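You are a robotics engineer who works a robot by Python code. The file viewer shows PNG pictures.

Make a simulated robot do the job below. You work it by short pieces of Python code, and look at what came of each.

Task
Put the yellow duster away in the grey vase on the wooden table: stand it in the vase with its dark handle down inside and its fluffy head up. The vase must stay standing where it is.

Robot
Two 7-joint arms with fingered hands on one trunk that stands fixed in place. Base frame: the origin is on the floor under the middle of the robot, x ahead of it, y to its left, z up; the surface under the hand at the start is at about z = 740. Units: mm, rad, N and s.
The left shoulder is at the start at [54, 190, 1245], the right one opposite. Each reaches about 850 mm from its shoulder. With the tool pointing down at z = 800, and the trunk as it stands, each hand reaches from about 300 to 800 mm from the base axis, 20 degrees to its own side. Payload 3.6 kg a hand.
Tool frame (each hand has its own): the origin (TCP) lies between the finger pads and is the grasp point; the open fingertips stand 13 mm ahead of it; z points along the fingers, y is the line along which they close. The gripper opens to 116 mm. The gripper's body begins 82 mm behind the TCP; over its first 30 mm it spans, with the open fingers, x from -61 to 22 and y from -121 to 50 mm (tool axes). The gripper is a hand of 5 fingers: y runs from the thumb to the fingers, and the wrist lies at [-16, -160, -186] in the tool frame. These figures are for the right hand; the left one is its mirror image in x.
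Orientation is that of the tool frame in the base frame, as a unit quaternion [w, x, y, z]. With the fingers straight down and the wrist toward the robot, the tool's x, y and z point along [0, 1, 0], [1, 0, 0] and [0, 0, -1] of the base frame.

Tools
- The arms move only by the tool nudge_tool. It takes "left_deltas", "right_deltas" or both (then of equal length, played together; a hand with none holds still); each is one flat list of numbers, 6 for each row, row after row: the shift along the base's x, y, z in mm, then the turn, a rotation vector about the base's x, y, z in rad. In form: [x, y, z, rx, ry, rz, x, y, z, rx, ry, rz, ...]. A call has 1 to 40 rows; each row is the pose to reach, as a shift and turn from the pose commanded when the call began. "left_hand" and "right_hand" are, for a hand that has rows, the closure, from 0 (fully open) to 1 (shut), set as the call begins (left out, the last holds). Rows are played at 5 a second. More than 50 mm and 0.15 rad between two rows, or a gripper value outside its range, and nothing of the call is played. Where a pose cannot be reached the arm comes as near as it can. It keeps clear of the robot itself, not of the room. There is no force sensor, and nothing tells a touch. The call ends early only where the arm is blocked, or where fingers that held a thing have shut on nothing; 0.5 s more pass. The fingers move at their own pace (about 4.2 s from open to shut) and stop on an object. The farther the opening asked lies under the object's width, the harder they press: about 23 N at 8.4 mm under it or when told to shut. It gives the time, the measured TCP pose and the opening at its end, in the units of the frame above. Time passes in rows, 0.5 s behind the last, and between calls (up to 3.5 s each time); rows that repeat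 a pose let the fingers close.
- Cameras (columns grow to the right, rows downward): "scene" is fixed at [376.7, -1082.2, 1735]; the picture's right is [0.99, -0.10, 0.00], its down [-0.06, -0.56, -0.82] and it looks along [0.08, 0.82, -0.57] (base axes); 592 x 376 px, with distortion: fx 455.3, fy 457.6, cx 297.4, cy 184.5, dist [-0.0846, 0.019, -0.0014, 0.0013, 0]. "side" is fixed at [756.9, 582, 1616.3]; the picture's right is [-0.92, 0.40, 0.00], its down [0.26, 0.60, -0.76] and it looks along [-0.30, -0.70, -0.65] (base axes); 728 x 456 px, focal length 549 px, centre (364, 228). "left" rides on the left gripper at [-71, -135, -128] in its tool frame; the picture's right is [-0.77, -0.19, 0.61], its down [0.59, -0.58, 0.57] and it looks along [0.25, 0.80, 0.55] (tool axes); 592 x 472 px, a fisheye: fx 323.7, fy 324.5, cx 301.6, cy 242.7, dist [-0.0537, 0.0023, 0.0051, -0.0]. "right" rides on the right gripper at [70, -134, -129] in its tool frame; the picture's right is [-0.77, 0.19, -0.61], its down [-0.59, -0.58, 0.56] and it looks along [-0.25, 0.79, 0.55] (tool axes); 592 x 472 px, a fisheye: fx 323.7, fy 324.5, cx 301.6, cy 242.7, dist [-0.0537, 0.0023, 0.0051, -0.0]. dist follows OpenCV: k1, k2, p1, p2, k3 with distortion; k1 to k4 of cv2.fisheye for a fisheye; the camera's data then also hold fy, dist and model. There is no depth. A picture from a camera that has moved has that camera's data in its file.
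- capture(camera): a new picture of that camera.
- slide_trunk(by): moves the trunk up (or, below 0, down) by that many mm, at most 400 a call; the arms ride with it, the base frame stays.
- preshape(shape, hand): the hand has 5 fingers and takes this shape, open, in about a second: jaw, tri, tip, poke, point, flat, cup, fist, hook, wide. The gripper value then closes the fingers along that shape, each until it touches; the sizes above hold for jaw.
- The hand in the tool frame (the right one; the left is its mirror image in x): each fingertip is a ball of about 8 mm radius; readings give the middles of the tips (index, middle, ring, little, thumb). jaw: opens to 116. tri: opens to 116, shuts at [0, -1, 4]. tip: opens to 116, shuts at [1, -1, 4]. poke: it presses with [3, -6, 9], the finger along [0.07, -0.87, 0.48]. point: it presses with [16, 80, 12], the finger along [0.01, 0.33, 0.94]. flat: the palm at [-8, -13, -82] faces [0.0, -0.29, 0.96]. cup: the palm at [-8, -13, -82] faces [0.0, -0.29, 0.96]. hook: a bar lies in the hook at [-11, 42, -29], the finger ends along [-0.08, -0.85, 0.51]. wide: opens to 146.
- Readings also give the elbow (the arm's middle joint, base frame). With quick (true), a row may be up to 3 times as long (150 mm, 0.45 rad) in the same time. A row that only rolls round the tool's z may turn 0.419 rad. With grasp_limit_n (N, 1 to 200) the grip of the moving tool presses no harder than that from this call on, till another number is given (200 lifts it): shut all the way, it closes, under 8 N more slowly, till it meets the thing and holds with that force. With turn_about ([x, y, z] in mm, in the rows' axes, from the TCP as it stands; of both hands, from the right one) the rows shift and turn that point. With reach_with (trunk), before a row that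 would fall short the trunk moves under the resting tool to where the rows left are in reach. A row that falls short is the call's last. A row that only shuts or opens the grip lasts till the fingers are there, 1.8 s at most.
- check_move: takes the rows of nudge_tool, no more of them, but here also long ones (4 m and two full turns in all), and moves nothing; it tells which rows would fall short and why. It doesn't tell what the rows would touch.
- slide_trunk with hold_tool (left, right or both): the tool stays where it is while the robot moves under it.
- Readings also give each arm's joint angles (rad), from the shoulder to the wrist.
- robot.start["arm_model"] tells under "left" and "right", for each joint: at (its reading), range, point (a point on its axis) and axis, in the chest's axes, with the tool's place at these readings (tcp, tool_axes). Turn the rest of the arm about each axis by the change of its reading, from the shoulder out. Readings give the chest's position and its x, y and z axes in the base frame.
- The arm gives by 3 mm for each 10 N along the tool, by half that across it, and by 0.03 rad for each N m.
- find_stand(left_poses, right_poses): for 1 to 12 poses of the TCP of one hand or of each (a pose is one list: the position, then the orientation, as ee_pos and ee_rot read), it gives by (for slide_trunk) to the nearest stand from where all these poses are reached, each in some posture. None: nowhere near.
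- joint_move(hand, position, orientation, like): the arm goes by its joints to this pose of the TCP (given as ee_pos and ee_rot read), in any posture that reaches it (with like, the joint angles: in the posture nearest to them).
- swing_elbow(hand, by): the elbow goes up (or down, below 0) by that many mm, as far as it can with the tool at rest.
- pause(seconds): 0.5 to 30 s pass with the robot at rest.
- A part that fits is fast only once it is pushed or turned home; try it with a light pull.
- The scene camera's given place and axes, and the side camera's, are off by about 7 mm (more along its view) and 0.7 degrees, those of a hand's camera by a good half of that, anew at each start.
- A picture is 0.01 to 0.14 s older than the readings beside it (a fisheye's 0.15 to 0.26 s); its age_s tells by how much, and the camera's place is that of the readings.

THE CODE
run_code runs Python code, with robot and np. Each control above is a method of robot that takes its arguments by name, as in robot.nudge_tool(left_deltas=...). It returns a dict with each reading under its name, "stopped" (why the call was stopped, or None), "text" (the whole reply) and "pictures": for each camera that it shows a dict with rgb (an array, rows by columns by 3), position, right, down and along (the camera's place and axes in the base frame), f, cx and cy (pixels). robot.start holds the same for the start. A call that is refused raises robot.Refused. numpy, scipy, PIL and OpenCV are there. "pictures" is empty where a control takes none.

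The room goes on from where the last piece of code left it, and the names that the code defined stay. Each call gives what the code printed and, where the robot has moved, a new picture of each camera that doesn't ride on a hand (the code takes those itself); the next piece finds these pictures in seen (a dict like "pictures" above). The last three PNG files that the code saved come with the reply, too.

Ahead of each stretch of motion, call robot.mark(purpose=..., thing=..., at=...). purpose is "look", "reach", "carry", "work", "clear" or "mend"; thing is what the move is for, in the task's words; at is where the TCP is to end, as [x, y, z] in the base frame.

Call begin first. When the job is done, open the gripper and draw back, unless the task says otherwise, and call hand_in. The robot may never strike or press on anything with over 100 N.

Request:
begin()

```text
The code runs in /workdir/runs/start0.
clock: 0.0
left_ee_pos: [532.0, 223.1, 1181.8]
left_ee_rot: [0.0, 0.707, 0.707, 0.0]
left_grip_width: 115.9
left_shape: jaw
left_fingertips: [[-8.7, 65.8, 5.3], [10.1, 65.6, 3.8], [28.0, 65.8, -0.9], [43.9, 65.9, -20.0], [-0.5, -67.1, 3.3]]
left_joint angles: [0.894, 0.73, 0.038, 2.121, 0.691, -2.007, 0.539]
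left_elbow: [285.8, 358.5, 1119.4]
right_ee_pos: [537.9, -166.3, 1281.7]
right_ee_rot: [0.0, 0.706, 0.708, 0.0]
right_grip_width: 115.6
right_shape: jaw
right_fingertips: [[8.7, 66.2, 4.3], [-10.3, 66.8, 4.8], [-27.8, 65.8, -0.2], [-44.0, 66.6, -19.9], [0.9, -66.7, 3.4]]
right_joint angles: [1.311, 0.901, -0.265, 1.953, 0.951, -1.997, 0.813]
right_elbow: [318.1, -361.7, 1248.4]
trunk travel left (down, up): [-432.0, 330.0]
chest position: [19.3, 0.2, 1239.7]
chest axes: [[0.9982, 0.0004, -0.0603], [-0.0004, 1.0, 0.0], [0.0603, 0.0, 0.9982]]
at 0 s; pictures: scene, side
```

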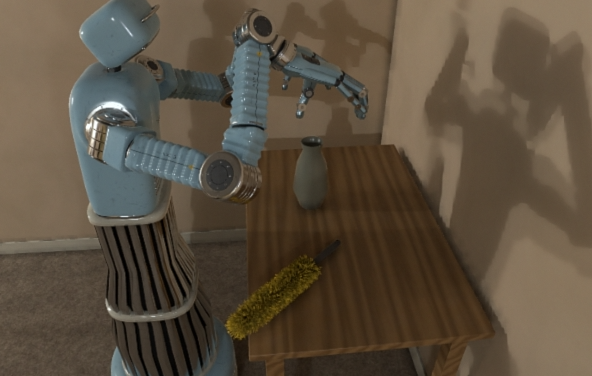

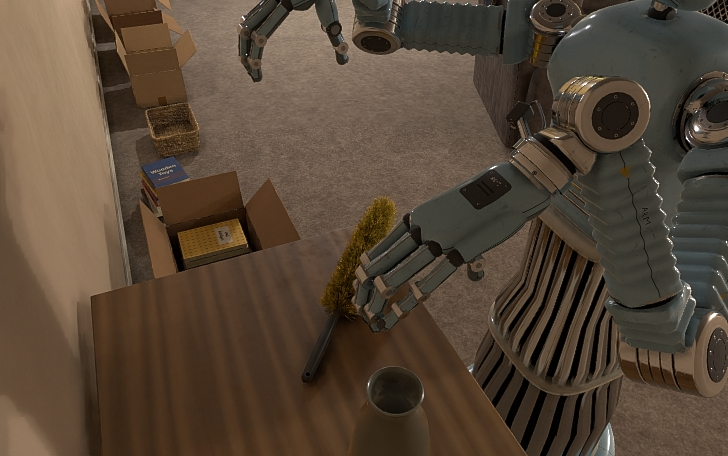

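```python
import numpy as np, cv2, json
from PIL import Image
print({k:v for k,v in robot.start.items() if k not in('pictures','text')})
P={}
for c in ['scene','side','left','right']:
    r=robot.capture(camera=c)
    P[c]=r['pictures'][c]
    print(c,{k:v for k,v in P[c].items() if k!='rgb'})
def up(im,box=None,s=3,name='a.png'):
    if box: im=im[box[1]:box[3],box[0]:box[2]]
    Image.fromarray(im).resize((int(im.shape[1]*s),int(im.shape[0]*s)),Image.LANCZOS).save(name)
up(P['scene']['rgb'],(200,110,440,376),4,'a.png')
up(P['side']['rgb'],(260,180,480,456),4,'b.png')
up(np.hstack([P['left']['rgb'],P['right']['rgb']]),None,1.5,'c.png')
```

```text
{'stopped': None, 'clock': 0.0, 'left_ee_pos': [532.0, 223.1, 1181.8], 'left_ee_rot': [0.0, 0.707, 0.707, 0.0], 'left_grip_width': 115.9, 'left_shape': 'jaw', 'left_fingertips': [[-8.7, 65.8, 5.3], [10.1, 65.6, 3.8], [28.0, 65.8, -0.9], [43.9, 65.9, -20.0], [-0.5, -67.1, 3.3]], 'left_joint angles': [0.894, 0.73, 0.038, 2.121, 0.691, -2.007, 0.539], 'left_elbow': [285.8, 358.5, 1119.4], 'right_ee_pos': [537.9, -166.3, 1281.7], 'right_ee_rot': [0.0, 0.706, 0.708, 0.0], 'right_grip_width': 115.6, 'right_shape': 'jaw', 'right_fingertips': [[8.7, 66.2, 4.3], [-10.3, 66.8, 4.8], [-27.8, 65.8, -0.2], [-44.0, 66.6, -19.9], [0.9, -66.7, 3.4]], 'right_joint angles': [1.311, 0.901, -0.265, 1.953, 0.951, -1.997, 0.813], 'right_elbow': [318.1, -361.7, 1248.4], 'trunk travel left (down, up)': [-432.0, 330.0], 'chest position': [19.3, 0.2, 1239.7], 'chest axes': [[0.9982, 0.0004, -0.0603], [-0.0004, 1.0, 0.0], [0.0603, 0.0, 0.9982]], 'arm_model': {'left': {'at': [0.89291, 0.7299, 0.0391, 2.12005, 0.69063, -2.00765, 0.53983], 'range': [[-1.15192, 2.96706], [-0.40143, 2.56563], [-2.56563, 2.56563], [0.03491, 2.51327], [-2.86234, 2.86234], [-2.00713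, 2.00713], [-3.00197, 3.00197]], 'point': [[19.6, 124.6, 0.1], [35.2, 190.4, 7.3], [101.5, 243.4, -32.2], [274.1, 361.3, -101.9], [315.2, 329.5, -20.4], [345.3, 238.3, 150.3], [388.3, 238.3, 116.0]], 'axis': [[0.0001, -0.9553, -0.2955], [0.6269, -0.2302, 0.7443], [-0.7082, -0.5666, 0.4212], [0.349, -0.7996, -0.4887], [-0.1537, 0.4656, -0.8715], [-0.3198, -0.858, -0.402], [-0.7821, -0.0004, 0.6231]], 'slides': [False, False, False, False, False, False, False], 'tcp': [516.3, 222.2, -26.1], 'tool_axes': [[-0.0005, 1.0, 0.0], [0.9982, 0.0005, 0.0602], [0.0602, 0.0, -0.9982]]}, 'right': {'at': [1.31092, 0.90094, -0.26581, 1.9525, 0.9512, -1.99683, 0.8135], 'range': [[-1.15192, 2.96706], [-0.40143, 2.56563], [-2.56563, 2.56563], [0.03491, 2.51327], [-2.86234, 2.86234], [-2.00713, 2.00713], [-3.00197, 3.00197]], 'point': [[19.6, -124.6, 0.1], [39.0, -188.2, 14.4], [113.6, -244.7, 11.1], [299.1, -362.6, 26.5], [331.0, -312.8, 102.9], [343.9, -183.1, 249.2], [386.9, -183.1, 214.9]], 'axis': [[-0.0001, -0.9553, 0.2955], [-0.2566, -0.2856, -0.9234], [0.7971, -0.6028, -0.0351], [-0.46, -0.6438, 0.6114], [0.0661, 0.6619, 0.7467], [0.4537, -0.6864, 0.5683], [0.782, 0.0008, -0.6233]], 'slides': [False, False, False, False, False, False, False], 'tcp': [514.9, -166.8, 72.8], 'tool_axes': [[-0.0011, 1.0, -0.0001], [0.9982, 0.0011, 0.06], [0.06, 0.0, -0.9982]]}}}
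scene {'position': array([  376.7, -1082.2,  1735. ]), 'right': array([ 0.9947, -0.1029,  0.    ]), 'down': array([-0.0583, -0.5637, -0.8239]), 'along': array([ 0.0848,  0.8195, -0.5667]), 'f': 455.3, 'cx': 297.4, 'cy': 184.5, 'fy': 457.6, 'dist': array([-0.0846,  0.019 , -0.0014,  0.0013,  0.    ]), 'model': 'radial', 'age_s': 0.034}
side {'position': array([ 756.9,  582. , 1616.3]), 'right': array([-0.9163,  0.4004,  0.    ]), 'down': array([ 0.2605,  0.5961, -0.7595]), 'along': array([-0.3041, -0.6959, -0.6506]), 'f': 549.4, 'cx': 364.0, 'cy': 228.0, 'age_s': 0.025}
left {'position': array([ 397.6,  151.6, 1310.9]), 'right': array([-0.186 , -0.7683, -0.6125]), 'down': array([-0.5765,  0.5901, -0.5652]), 'along': array([ 0.7956,  0.248 , -0.5527]), 'f': 323.7, 'cx': 301.6, 'cy': 242.7, 'fy': 324.5, 'dist': array([-0.0537,  0.0023,  0.0051, -0.    ]), 'model': 'fisheye', 'age_s': 0.187}
right {'position': array([ 402.9,  -95.4, 1411. ]), 'right': array([ 0.1879, -0.7684,  0.6118]), 'down': array([-0.5759, -0.5908, -0.5651]), 'along': array([ 0.7956, -0.246 , -0.5536]), 'f': 323.7, 'cx': 301.6, 'cy': 242.7, 'fy': 324.5, 'dist': array([-0.0537,  0.0023,  0.0051, -0.    ]), 'model': 'fisheye', 'age_s': 0.181}
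at 0 s; pictures: a.png, b.png, c.png
```

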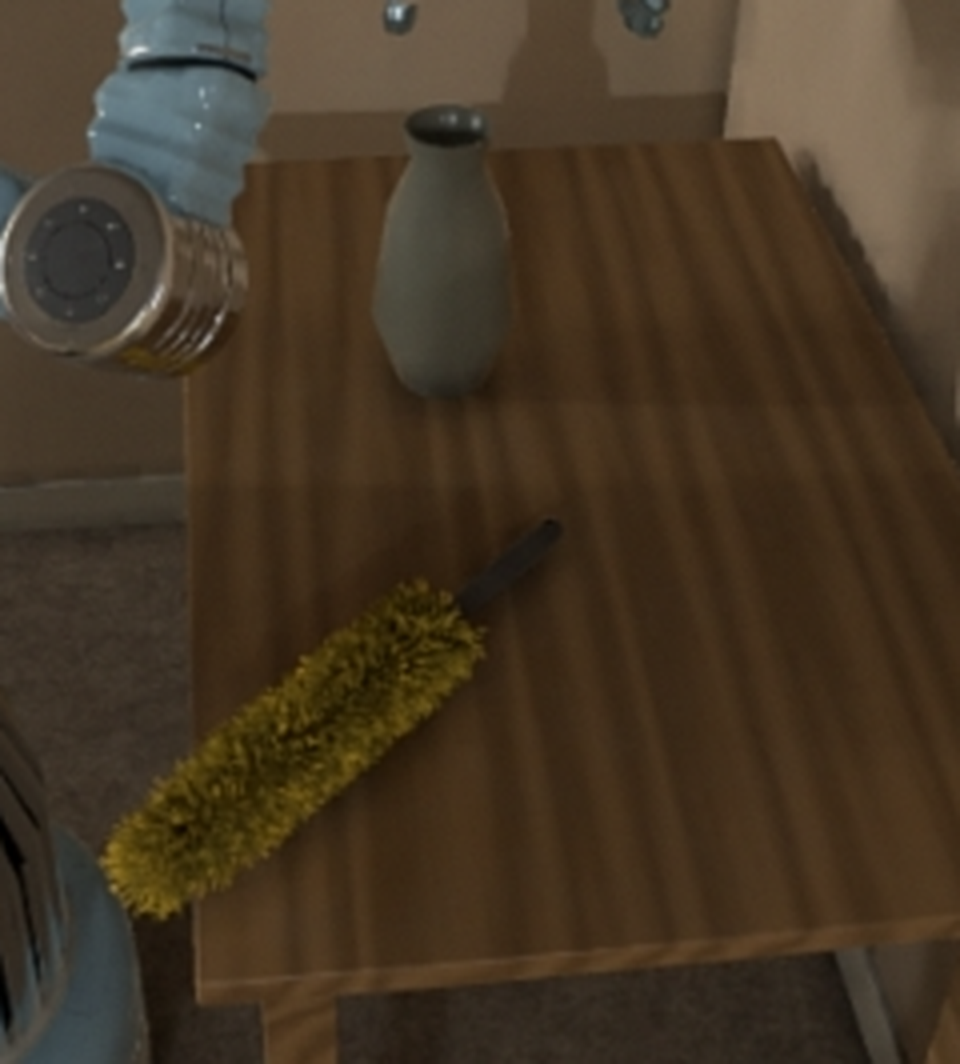

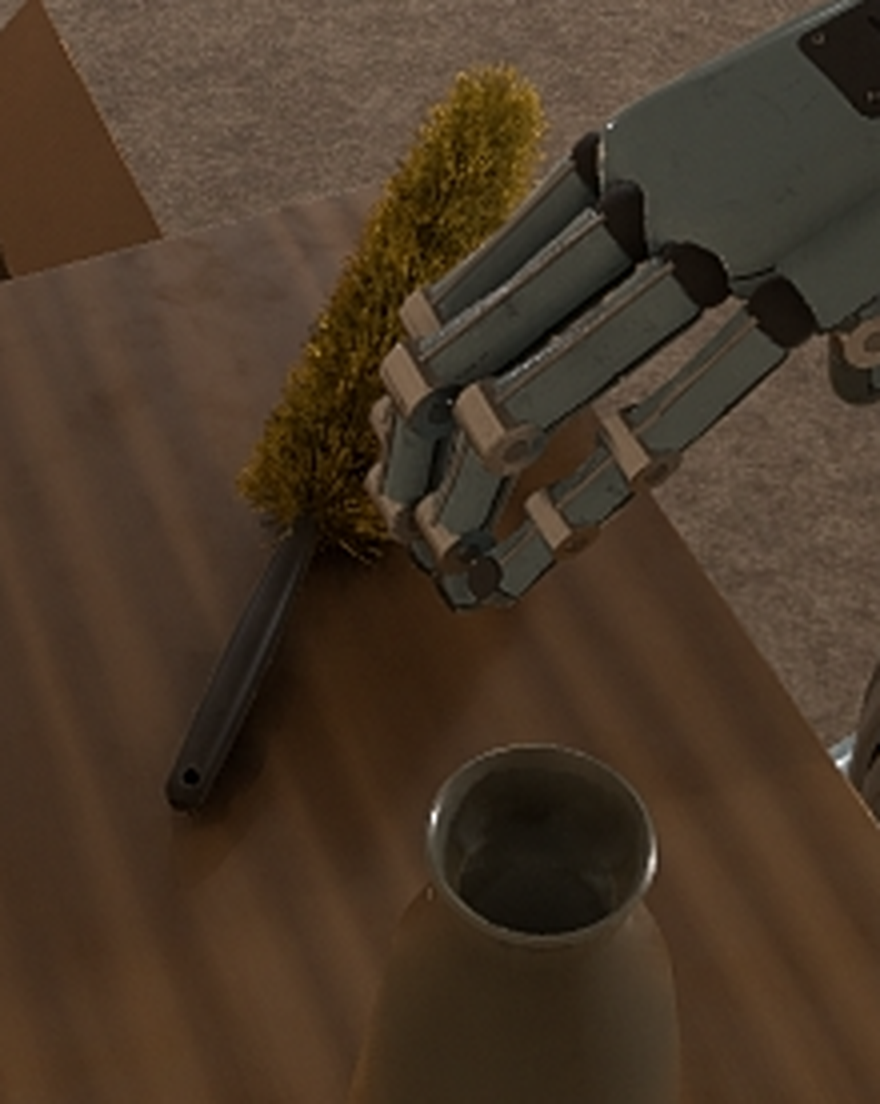

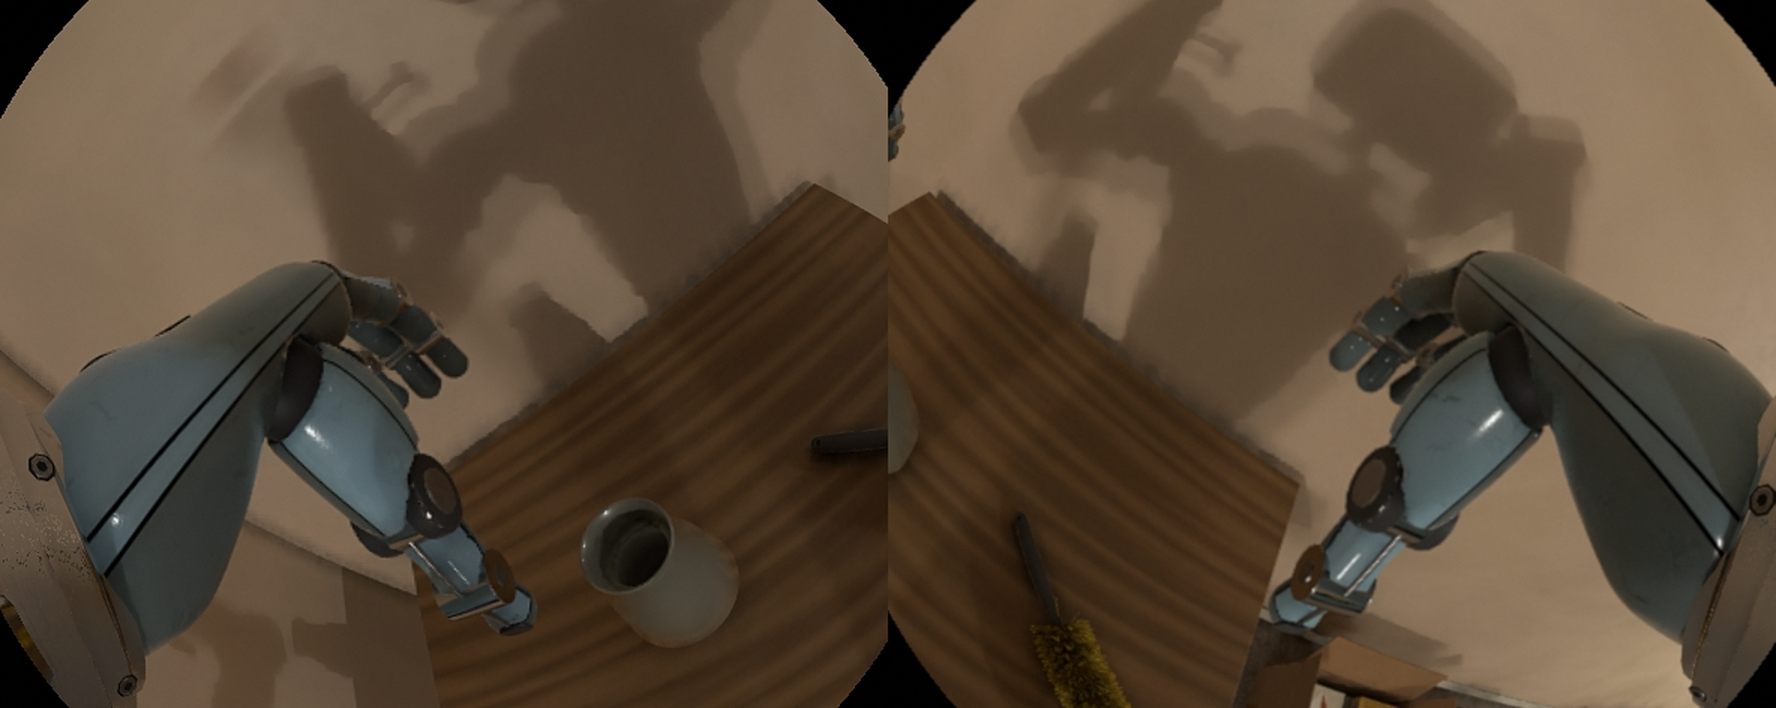

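```python
from scipy.spatial.transform import Rotation as R
from scipy.optimize import least_squares
def K(p): return np.array([[p['f'],0,p['cx']],[0,p.get('fy',p['f']),p['cy']],[0,0,1.]])
def ray(p,uv):
    uv=np.array(uv,float).reshape(1,1,2)
    if p.get('model')=='fisheye': n=cv2.fisheye.undistortPoints(uv,K(p),np.array(p['dist'],float))[0,0]
    elif 'dist' in p: n=cv2.undistortPoints(uv,K(p),np.array(p['dist'],float))[0,0]
    else: n=np.array([(uv[0,0,0]-p['cx'])/p['f'],(uv[0,0,1]-p['cy'])/p['f']])
    d=n[0]*np.array(p['right'])+n[1]*np.array(p['down'])+np.array(p['along'])
    return np.array(p['position'],float),d/np.linalg.norm(d)
def proj(p,X):
    X=np.atleast_2d(np.array(X,float))-p['position']
    C=X@np.array([p['right'],p['down'],p['along']]).T
    z=np.zeros(3)
    if p.get('model')=='fisheye':
        r=np.hypot(C[:,0],C[:,1]); th=np.arctan2(r,C[:,2]); k=p['dist']
        td=th*(1+k[0]*th**2+k[1]*th**4+k[2]*th**6+k[3]*th**8)
        return np.c_[p['f']*td*C[:,0]/r+p['cx'],p['fy']*td*C[:,1]/r+p['cy']]
    return cv2.projectPoints(C.reshape(-1,1,3),z,z,K(p),np.array(p.get('dist',np.zeros(5)),float))[0].reshape(-1,2)
def onz(p,uv,z):
    o,d=ray(p,uv); return o+d*(z-o[2])/d[2]
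def tri(obs):
    A=np.zeros((3,3));b=np.zeros(3);rs=[ray(p,uv) for p,uv in obs]
    for o,d in rs:
        M=np.eye(3)-np.outer(d,d);A+=M;b+=M@o
    X=np.linalg.solve(A,b)
    return X.round(1),[round(float(np.linalg.norm(np.cross(X-o,d))),1) for o,d in rs]
def crop(p,box,s,name,g=0.6,pts=None,grid=10):
    im=p['rgb'][box[1]:box[3],box[0]:box[2]]
    im=(255*(im/255.)**g).astype(np.uint8)
    im=cv2.resize(im,None,fx=s,fy=s,interpolation=cv2.INTER_CUBIC)
    for u in range((box[0]//grid+1)*grid,box[2],grid):
        x=int((u-box[0]+.5)*s);cv2.line(im,(x,0),(x,8),(255,255,255),1);cv2.putText(im,str(u),(x-12,20),0,0.35,(255,255,255),1)
    for v in range((box[1]//grid+1)*grid,box[3],grid):
        y=int((v-box[1]+.5)*s);cv2.line(im,(0,y),(8,y),(255,255,255),1);cv2.putText(im,str(v),(10,y+4),0,0.35,(255,255,255),1)
    if pts is not None:
        for u,v in pts: cv2.circle(im,(int((u-box[0]+.5)*s),int((v-box[1]+.5)*s)),2,(255,0,0),-1)
    if name: Image.fromarray(im).save(name)
    return im
def a2(x,y):return (200+x/4-.5,110+y/4-.5)
def b2(x,y):return (260+x/4-.5,180+y/4-.5)
def l2(x,y):return (x/1.5-.5,y/1.5-.5)
def r2(x,y):return (x/1.5-592-.5,y/1.5-.5)
print('mouth',tri([(P['scene'],a2(447,125)),(P['side'],b2(543,843)),(P['left'],l2(627,546))]))
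print('handle end',tri([(P['scene'],a2(552,527)),(P['side'],b2(190,776)),(P['left'],l2(818,443)),(P['right'],r2(1019,517))]))
print('neck',tri([(P['scene'],a2(463,607)),(P['side'],b2(303,530)),(P['right'],r2(1053,620))]))
print('head end',tri([(P['scene'],a2(130,893)),(P['side'],b2(503,75))]))
print('table corner near right',onz(P['scene'],a2(197,988),740),'far right',tri([(P['scene'],(494,332)),(P['side'],(91,295)),(P['right'],r2(1299,485))]))
print('far left',tri([(P['scene'],a2(776,139)),(P['left'],l2(812,183)),(P['right'],r2(932,193))]))
crop(P['left'],(370,315,510,445),7,'a.png')
crop(P['right'],(50,330,190,472),7,'b.png')
crop(P['side'],(280,270,440,430),6,'c.png')
```

```text
mouth (array([554. , 219.9, 993.4]), [10.8, 7.6, 13.1])
handle end (array([611.6,  -9.1, 758. ]), [7.6, 6.9, 8.3, 5.5])
neck (array([ 519.1, -110.1,  776. ]), [13.2, 4.9, 13.6])
head end (array([ 288.6, -362.8,  808.3]), [0.5, 0.5])
table corner near right [ 325.35368476 -386.94118286  740.        ] far right (array([ 972.2, -387.6,  740. ]), [3.1, 0.5, 3.5])
far left (array([ 632.1,   20.6, 1155.7]), [132.3, 70.7, 123.4])
at 0 s; pictures: a.png, b.png, c.png
```

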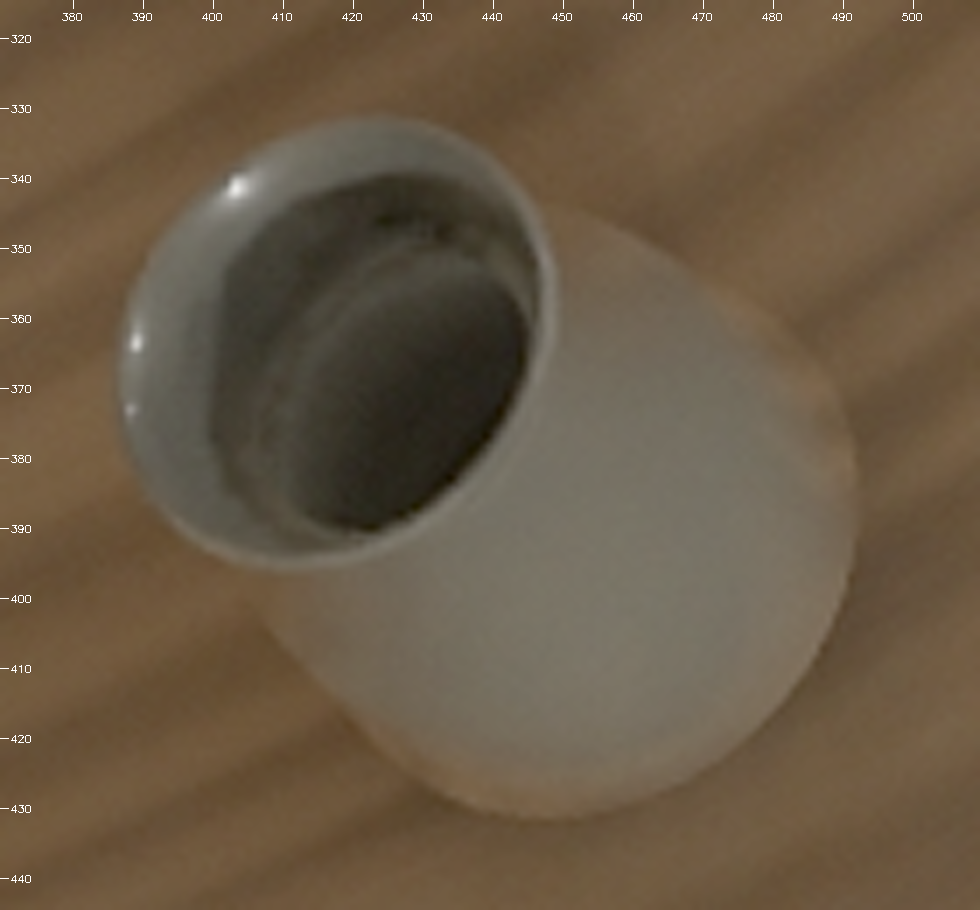

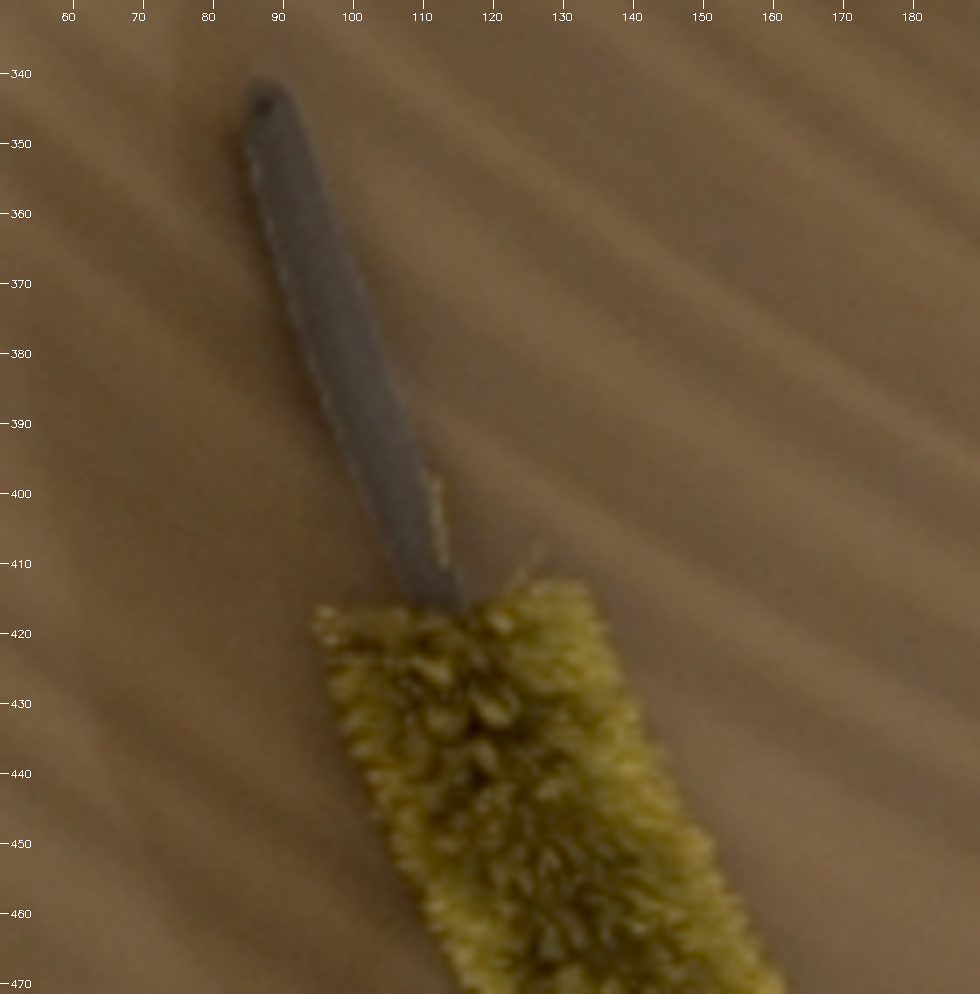

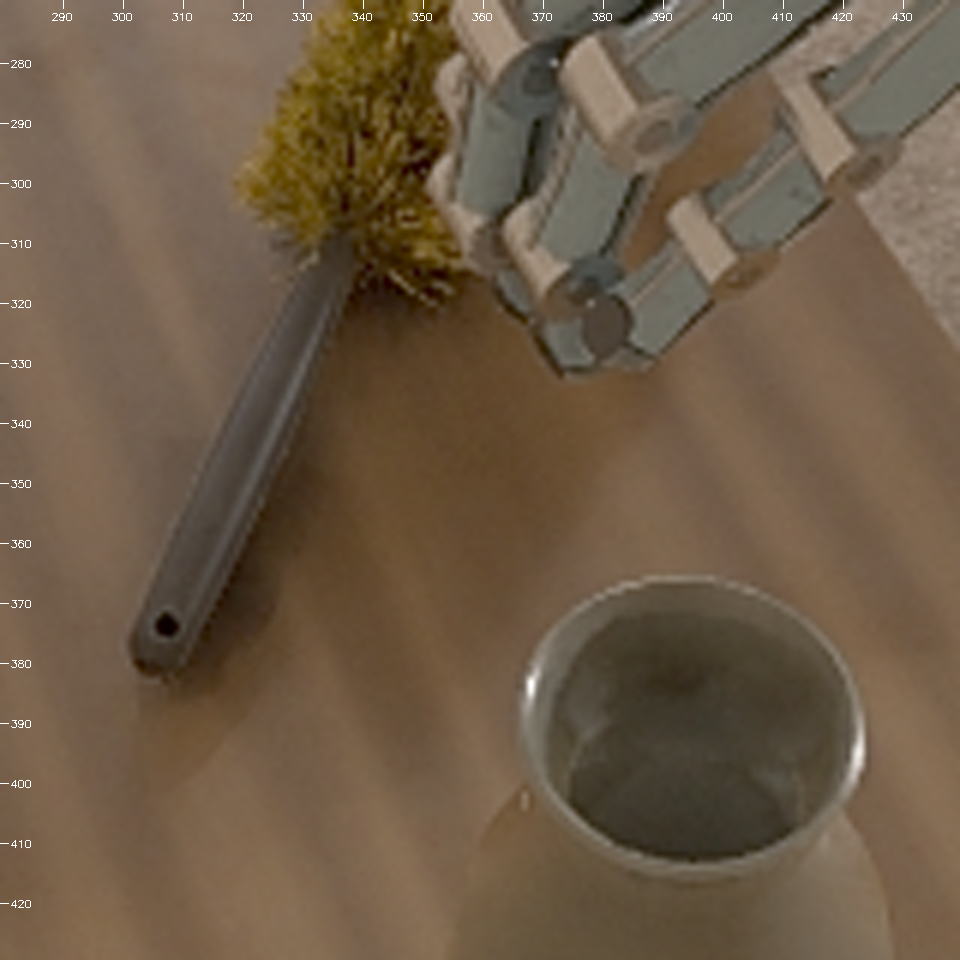

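```python
S=robot.start
def Rq(q): return R.from_quat([q[1],q[2],q[3],q[0]])
def tips(r,h): return Rq(r[h+'_ee_rot']).apply(np.array(r[h+'_fingertips']))+np.array(r[h+'_ee_pos'])
T=np.vstack([tips(S,'left'),tips(S,'right')])
# average several frames to lower the grain
def avgcap(c,n=6):
    ps=[robot.capture(camera=c)['pictures'][c] for _ in range(n)]
    p=dict(ps[-1]); p['rgb']=np.mean([q['rgb'] for q in ps],0).round().astype(np.uint8); return p
P={c:avgcap(c) for c in ['scene','side','left','right']}
crop(P['scene'],(270,70,410,220),7,'a.png',pts=proj(P['scene'],T))
crop(P['side'],(225,0,365,100),7,'b.png',pts=proj(P['side'],T))
A=crop(P['left'],(230,190,380,440),4,None,pts=proj(P['left'],T[:5]))
B=crop(P['right'],(230,190,380,440),4,None,pts=proj(P['right'],T[5:]))
Image.fromarray(np.hstack([A,B])).save('c.png')
print(proj(P['scene'],T).round(1),proj(P['side'],T).round(1),proj(P['left'],T[:5]).round(1),proj(P['right'],T[5:]).round(1))
```

```text
[[325.5  91.9]
 [324.5  89.1]
 [323.8  85.4]
 [323.2  77.7]
 [282.3  92. ]
 [354.8 115.1]
 [356.8 119. ]
 [358.3 120.5]
 [360.9 115.6]
 [297.3 119. ]] [[362.7 296.4]
 [370.  307.6]
 [377.  316.8]
 [384.  315.6]
 [472.9 265.2]
 [254.3  71.1]
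 [250.5  66.3]
 [247.6  58.3]
 [242.4  41.2]
 [339.1  53.1]] [[297.5 239.6]
 [278.  252.9]
 [257.3 262.6]
 [226.3 261. ]
 [330.  400.8]] [[306.4 237.9]
 [324.6 252.1]
 [344.9 262.2]
 [376.7 259.8]
 [272.5 398.8]]
at 0 s; pictures: a.png, b.png, c.png
```

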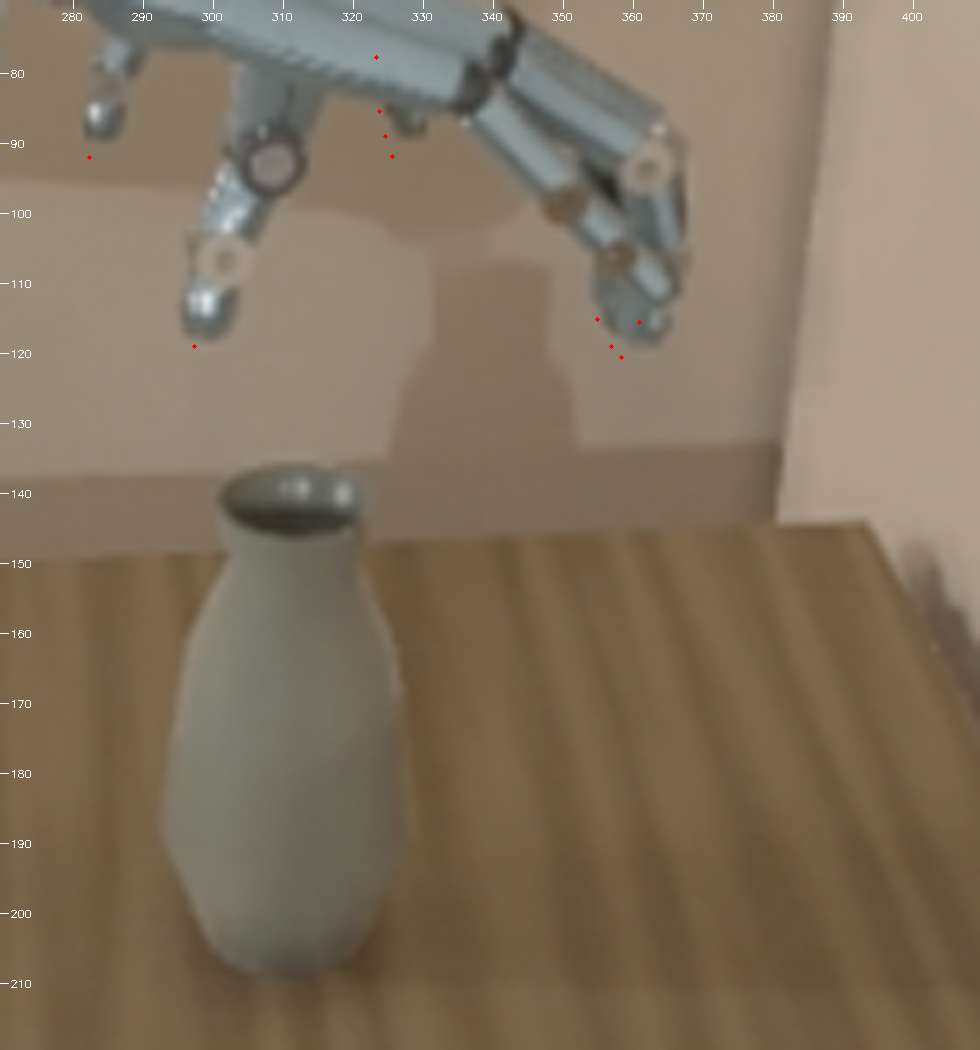

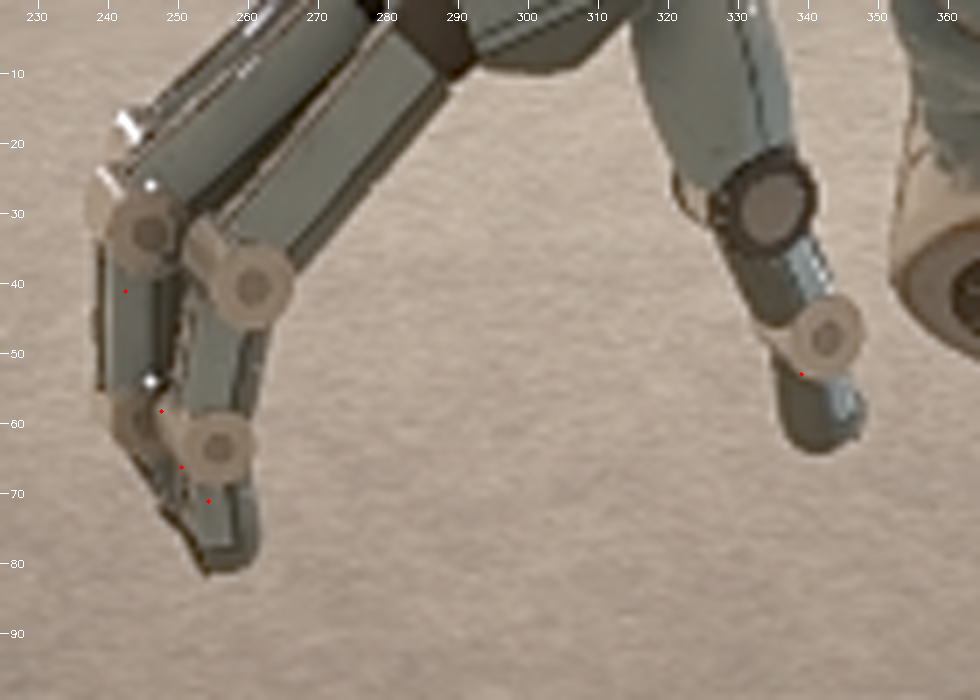

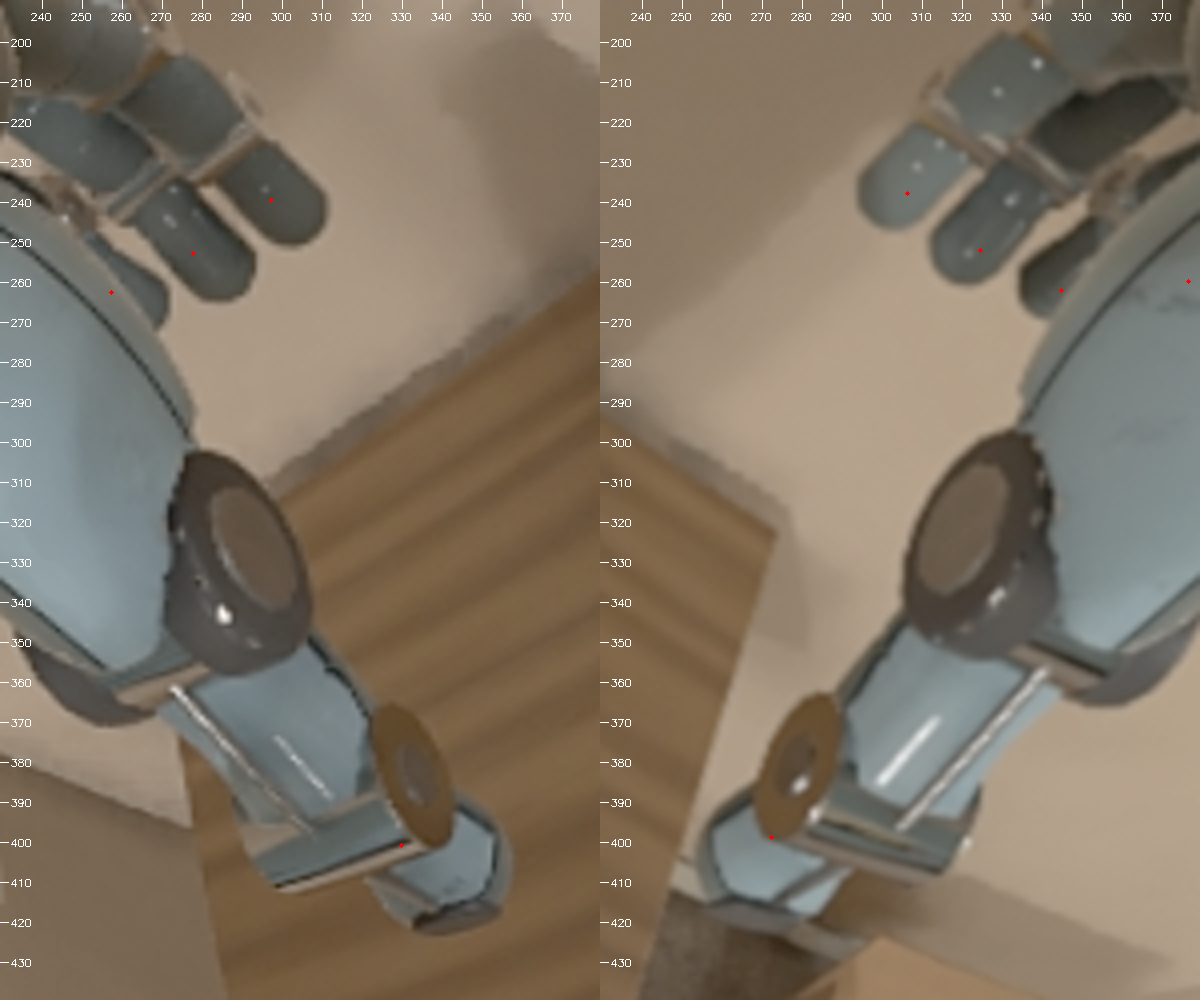

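```python
def tile(lst,name,s=8,h=22,cols=4):
    ims=[]
    for p,(u,v) in lst:
        H,W=p['rgb'].shape[:2]
        u0=int(np.clip(u-h,0,W-2*h));v0=int(np.clip(v-h,0,H-2*h))
        ims.append(crop(p,(u0,v0,u0+2*h,v0+2*h),s,None))
    while len(ims)%cols: ims.append(np.zeros_like(ims[0]))
    Image.fromarray(np.vstack([np.hstack(ims[i:i+cols]) for i in range(0,len(ims),cols)])).save(name)
tile([(P['scene'],(494,332)),(P['side'],(91,295)),(P['right'],(274,323)),(P['left'],(541,122)),
      (P['scene'],(393,144)),(P['right'],(29,128)),(P['scene'],(249,357)),(P['scene'],(335,243)),
      (P['left'],(550,295)),(P['right'],(87,345)),(P['side'],(375,315)),(P['side'],(476,270))],'a.png')
crop(P['scene'],(215,225,355,365),7,'b.png')
crop(P['side'],(290,185,430,390),5,'c.png')
```

```text
at 0 s; pictures: a.png, b.png, c.png
```

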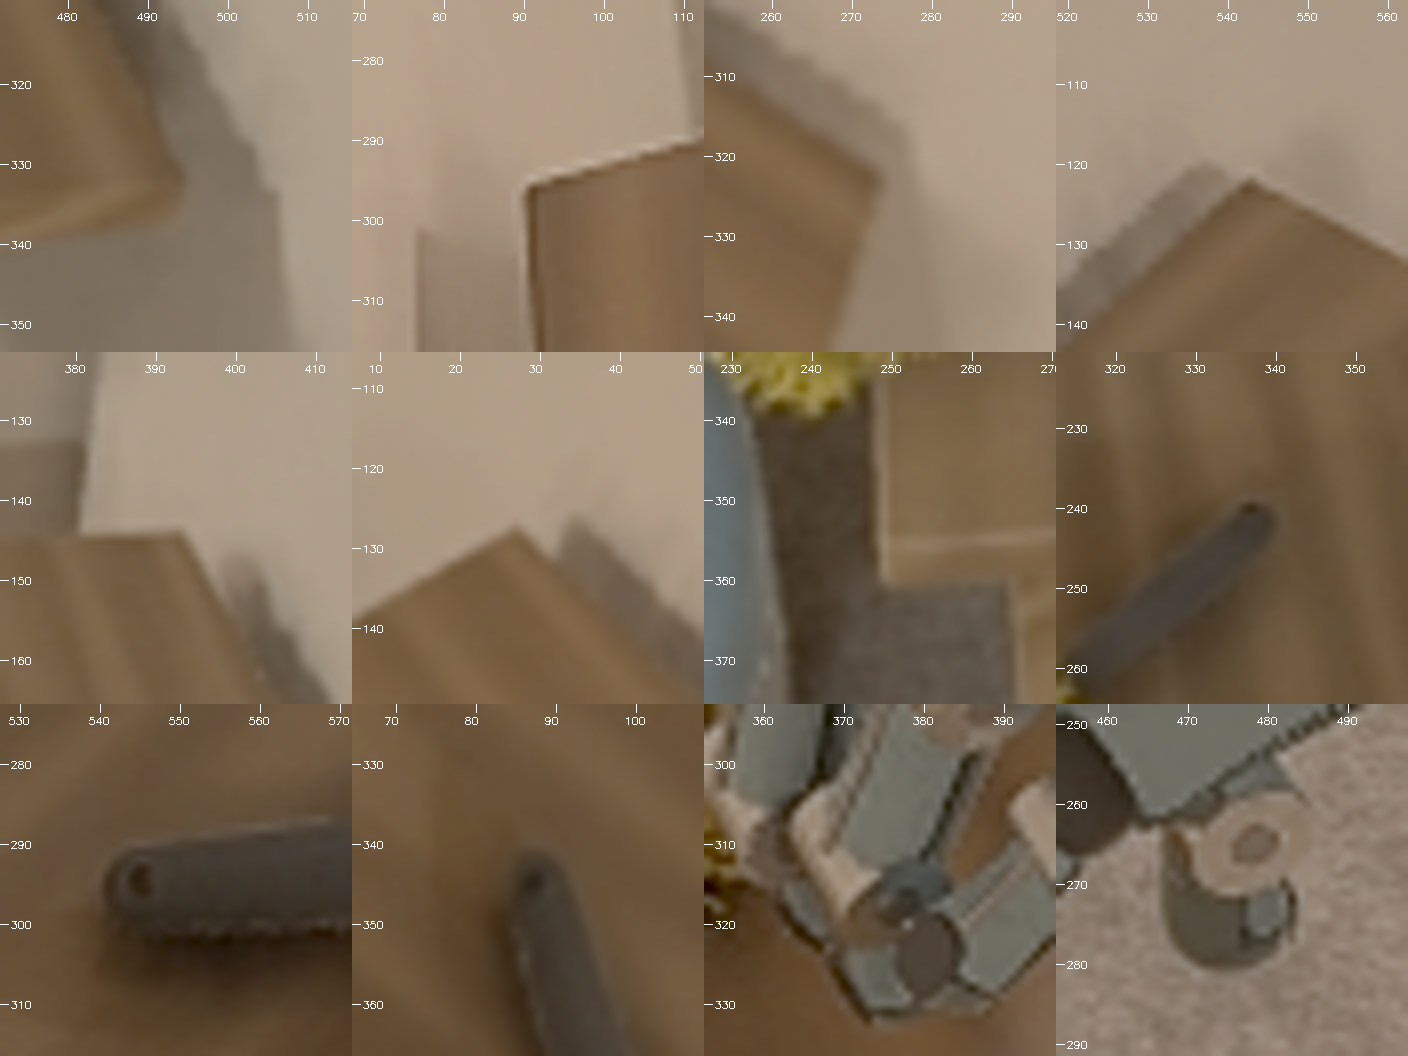

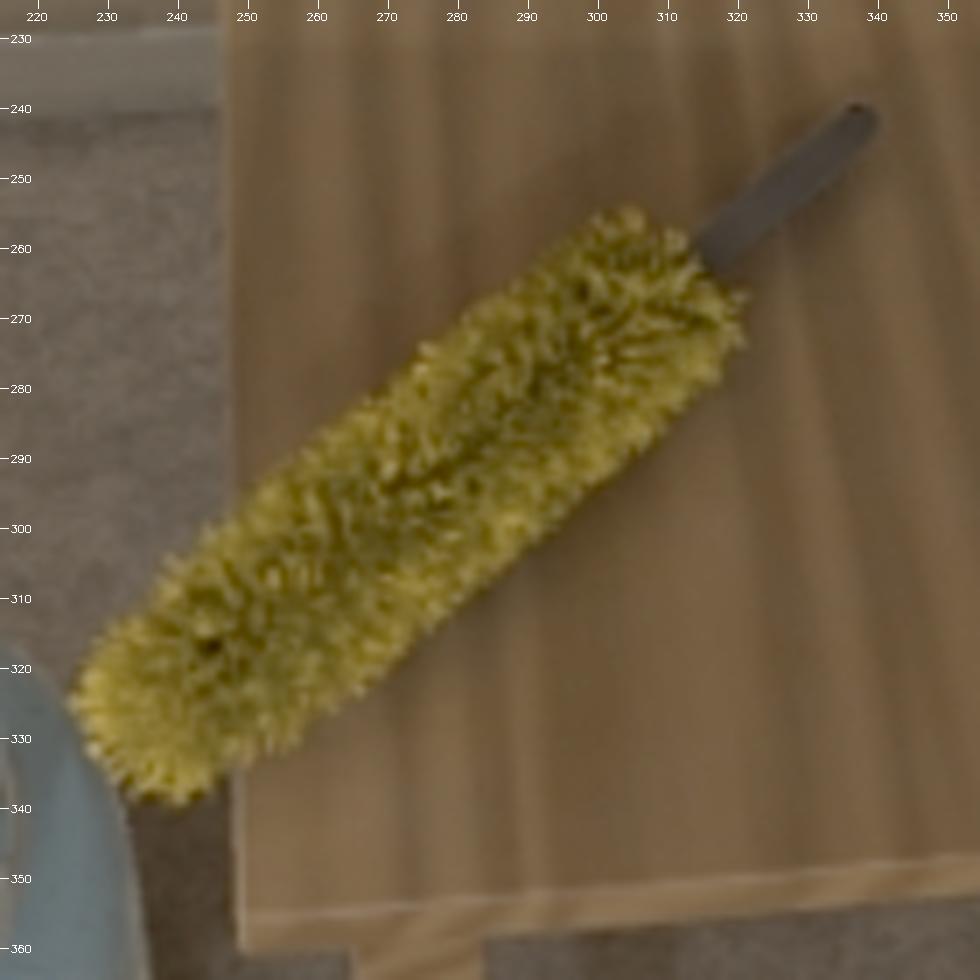

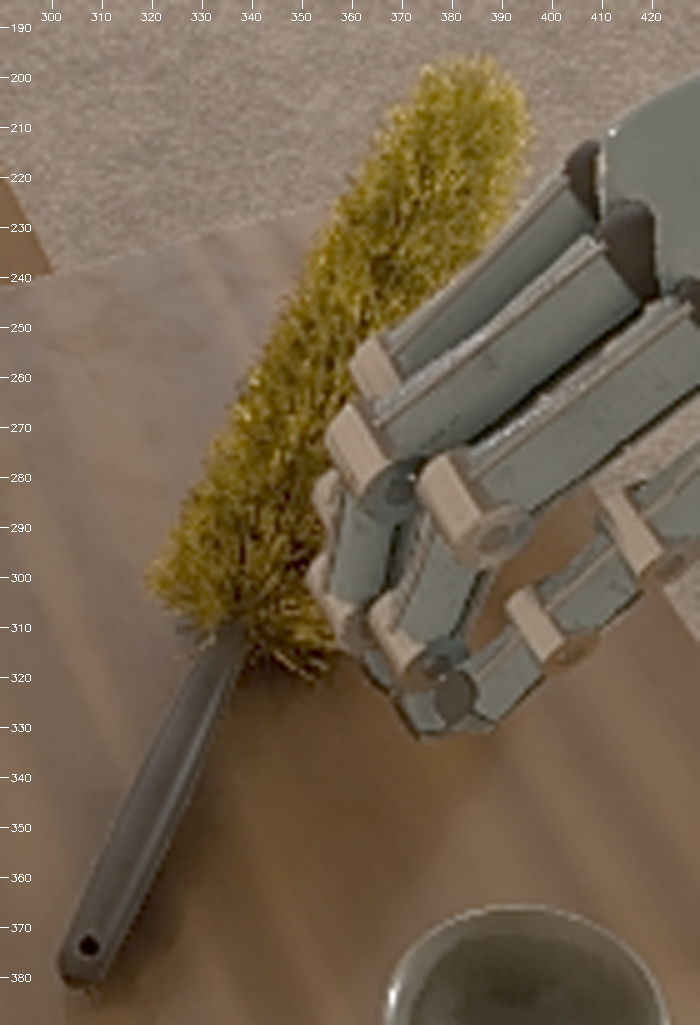

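```python
def adj(p,x):
    # x: shift (camera axes) and turn (camera axes)
    q=dict(p);M=np.array([p['right'],p['down'],p['along']]).T
    q['position']=np.array(p['position'])+M@x[:3]
    M2=M@R.from_rotvec(x[3:6]).as_matrix()
    q['right'],q['down'],q['along']=M2.T;return q
cams=['scene','side','left','right']
known=[('scene',T[4],(284.3,86.6)),('scene',T[9],(299.3,114.2)),('scene',T[0],(327.8,86.3)),
       ('side',T[9],(342,58.5)),('side',T[5],(256.5,76)),('side',T[4],(475,272.8)),('side',T[3],(386,323)),
       ('left',T[0],(302,241.5)),('left',T[1],(284,255.3)),('left',T[4],(339,404)),
       ('right',T[5],(303,237.7)),('right',T[6],(321.5,251)),('right',T[9],(271.5,402))]
free={'c1':[('scene',(494.7,331.5)),('side',(90.4,295.6)),('right',(274,322.5)),('left',(542.7,121.5))],
      'c2':[('scene',(393.3,143.8)),('right',(27,127.2))],
      'hole':[('scene',(337,240.3)),('side',(307.3,373.5)),('left',(545.2,294.5)),('right',(87.3,344.5))]}
rim={'left':[(386,367),(390,349),(400,338),(423,330.6),(440,336.5),(449.3,356),(444,377),(430,391),(411,396.2),(395,391)],
     'side':[(366,388),(373,373),(393,365),(413,371.5),(424,392),(417,408),(396,416.3),(375,408)],
     'scene':[(300.6,141),(311,135.7),(322,140.3),(311.5,146.5)]}
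edges=[('scene',(248.9,355.5),1),('scene',(350,347.3),1),('side',(300,239),1)]
def unpack(x): return {c:adj(P[c],x[6*i:6*i+6]) for i,c in enumerate(cams)},dict(zip(free,x[24:33].reshape(3,3))),x[33:37]
def res(x):
    C,F,v=unpack(x);r=[]
    for i,c in enumerate(cams):
        k=1 if i<2 else .6
        r+=list(x[6*i:6*i+3]/(k*np.array([4.5,4.5,7])))+list(x[6*i+3:6*i+6]/(k*.009))
    for c,X,uv in known: r+=list((proj(C[c],X)[0]-uv)/(1 if c in('scene','side') else 2.5))
    for n,ob in free.items():
        for c,uv in ob: r+=list((proj(C[c],F[n])[0]-uv)/.6)
    a=np.linspace(0,2*np.pi,720)
    circ=np.c_[v[0]+v[3]*np.cos(a),v[1]+v[3]*np.sin(a),v[2]+0*a]
    for c,pts in rim.items():
        cp=proj(C[c],circ).astype(np.float64)
        for uv in pts:
            j=np.argmin(np.linalg.norm(cp-uv,axis=1));t=cp[(j+1)%719]-cp[j-1];t/=np.linalg.norm(t);d=np.array(uv)-cp[j]
            r.append((t[0]*d[1]-t[1]*d[0])/.7)
    r.append((F['c1'][2]-F['c2'][2])/.5); r.append((F['c1'][2]-740)/8)
    return np.array(r)
x0=np.r_[np.zeros(24),972,-388,740,972,650,740,611,-9,758,554,220,993,38]
sol=least_squares(res,x0,x_scale=np.r_[np.tile([1,1,1,.002,.002,.002],4),np.ones(13)])
C,F,V=unpack(sol.x);CX={c:sol.x[6*i:6*i+6] for i,c in enumerate(cams)}
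np.set_printoptions(precision=3,suppress=True)
print(sol.cost,CX,F,V,sep='\n');print(np.sqrt(np.diag(np.linalg.inv(sol.jac.T@sol.jac)))[24:])
zt=F['c1'][2]
for c,uv,_ in edges: print(onz(C[c],uv,zt))
print('neck',tri([(C['scene'],(315,261.5)),(C['side'],(336.5,311)),(C['right'],(113,416))]))
print('end',tri([(C['scene'],(338.6,240.6)),(C['side'],(304.6,379.5)),(C['right'],(86.8,342)),(C['left'],(541,295.6))]))
print('tip',tri([(C['scene'],(231,334)),(C['side'],(385,200))]))
print('vase base front',onz(C['scene'],(311,209.3),zt))
```

```text
12.171226783030068
{'scene': array([-0.095,  2.205,  0.435, -0.009, -0.003, -0.008]), 'side': array([-2.134, -3.546,  2.381,  0.006, -0.   , -0.007]), 'left': array([-3.588, -0.917,  2.322, -0.001, -0.001,  0.003]), 'right': array([ 0.171, -0.223,  3.163, -0.002,  0.007,  0.002])}
{'c1': array([ 972.928, -395.165,  740.784]), 'c2': array([964.341, 597.34 , 740.757]), 'hole': array([611.274, -14.471, 756.096])}
[552.688 214.243 988.878  38.462]
[2.86  2.792 3.19  3.996 5.562 3.228 1.758 1.654 2.745 0.978 0.956 1.422
 0.283]
[ 325.152 -401.029  740.784]
[ 581.15  -400.597  740.784]
[ 500.885 -394.748  740.784]
neck (array([ 515.8, -124.3,  774.5]), [10.4, 5.6, 7.2])
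end (array([618.2,  -9.1, 748.5]), [0.5, 0.4, 0.9, 0.6])
tip (array([ 284.8, -380.1,  804.5]), [1.0, 1.0])
vase base front [550.427 170.158 740.784]
at 0 s; pictures: none, as the robot has not moved
```

```python
def ymask(p):
    im=cv2.GaussianBlur(p['rgb'],(0,0),.7).astype(float)
    r,g,b=im[...,0],im[...,1],im[...,2]
    m=((g-b)/(r+1)>.43)&(g/(r+1)>.66)&(r>25)
    m=cv2.morphologyEx(m.astype(np.uint8),cv2.MORPH_CLOSE,np.ones((3,3),np.uint8))
    n,l,st,_=cv2.connectedComponentsWithStats(m)
    return l==1+np.argmax(st[1:,4])
E=np.array([618.2,-9.1,748.5]);TP=np.array([284.8,-380.1,804.5])
ax=(TP-E)/np.linalg.norm(TP-E);print(ax,np.linalg.norm(TP-E))
ims=[]
for c in ['scene','side','right']:
    p=C[c];m=ymask(p);vs,us=np.nonzero(m)
    o=p['position'];D=np.array([ray(p,(u,v))[1] for u,v in zip(us,vs)])
    N=np.cross(D,ax);N/=np.linalg.norm(N,axis=1)[:,None]
    off=N@(o-E)
    b=D@ax;w=E-o;s=(b*(D@w)-ax@w)/(1-b*b)
    print(c,'normal',N.mean(0),'s',s.min(),s.max())
    for s0 in range(140,520,25):
        k=(s>=s0)&(s<s0+25)
        if k.sum()>20:
            lo,hi=np.percentile(off[k],[1,99]);print('  ',s0,round(lo),round(hi),'w',round(hi-lo),'c',round((hi+lo)/2))
    im=(255*(p['rgb']/255.)**.6).astype(np.uint8).copy()
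    cs,_=cv2.findContours(m.astype(np.uint8),0,1);cv2.drawContours(im,cs,-1,(0,0,255),1)
    for u,v in proj(p,E+np.outer(np.arange(0,520,50),ax)): cv2.circle(im,(int(round(u)),int(round(v))),1,(255,0,0),-1)
    bx={'scene':(200,170,370,376),'side':(270,185,440,391),'right':(40,266,210,472)}[c]
    ims.append(im[bx[1]:bx[3],bx[0]:bx[2]])
up(np.hstack(ims),None,3,'a.png')
# vase profile from the scene camera
for (u0,u1,v) in [(300.6,322,140.6),(302.5,320.6,149),(297,325.3,160),(294.5,327.5,173),(292.4,328.3,188),(299,321.5,203)]:
    o,d=ray(C['scene'],((u0+u1)/2,v));t=(V[1]-o[1])/d[1];print((o+t*d).round(),(u1-u0)*t/455.3)
```

```text
[-0.664 -0.739  0.112] 501.9288395778828
scene normal [-0.593  0.612  0.523] s 132.8742865438334 502.63809486777416
   140 -37 39 w 76 c 1
   165 -43 43 w 86 c 0
   190 -43 44 w 87 c 0
   215 -46 43 w 89 c -1
   240 -42 45 w 88 c 1
   265 -42 45 w 87 c 1
   290 -44 44 w 88 c 0
   315 -42 45 w 87 c 1
   340 -41 45 w 86 c 2
   365 -41 44 w 85 c 1
   390 -38 40 w 78 c 1
   415 -35 39 w 74 c 2
   440 -33 35 w 69 c 1
   465 -29 34 w 63 c 3
   490 -26 29 w 56 c 2
side normal [-0.731  0.611 -0.303] s 161.31051495876642 505.60384086773007
   165 -38 -13 w 25 c -25
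   190 -36 -3 w 34 c -20
   215 -36 -4 w 32 c -20
   240 -35 -6 w 29 c -20
   265 -35 2 w 37 c -16
   290 -34 6 w 40 c -14
   315 -32 5 w 37 c -14
   340 -33 17 w 51 c -8
   365 -31 27 w 58 c -2
   390 -30 33 w 64 c 2
   415 -28 37 w 65 c 4
   440 -25 34 w 59 c 5
   465 -21 31 w 52 c 5
   490 -18 25 w 43 c 3
right normal [-0.745  0.643 -0.172] s 162.79663081221435 291.47699652590285
   165 -42 38 w 80 c -2
   190 -41 40 w 82 c 0
   215 -41 41 w 82 c 0
   240 -41 43 w 84 c 1
   265 -41 36 w 77 c -2
[551. 214. 992.] 70.70756102652834
[553. 214. 960.] 60.44699647622532
[552. 214. 917.] 95.89095592911
[553. 214. 864.] 113.88191827705174
[552. 214. 801.] 126.70160199864611
[553. 214. 735.] 81.35742523055568
at 0 s; pictures: a.png
```

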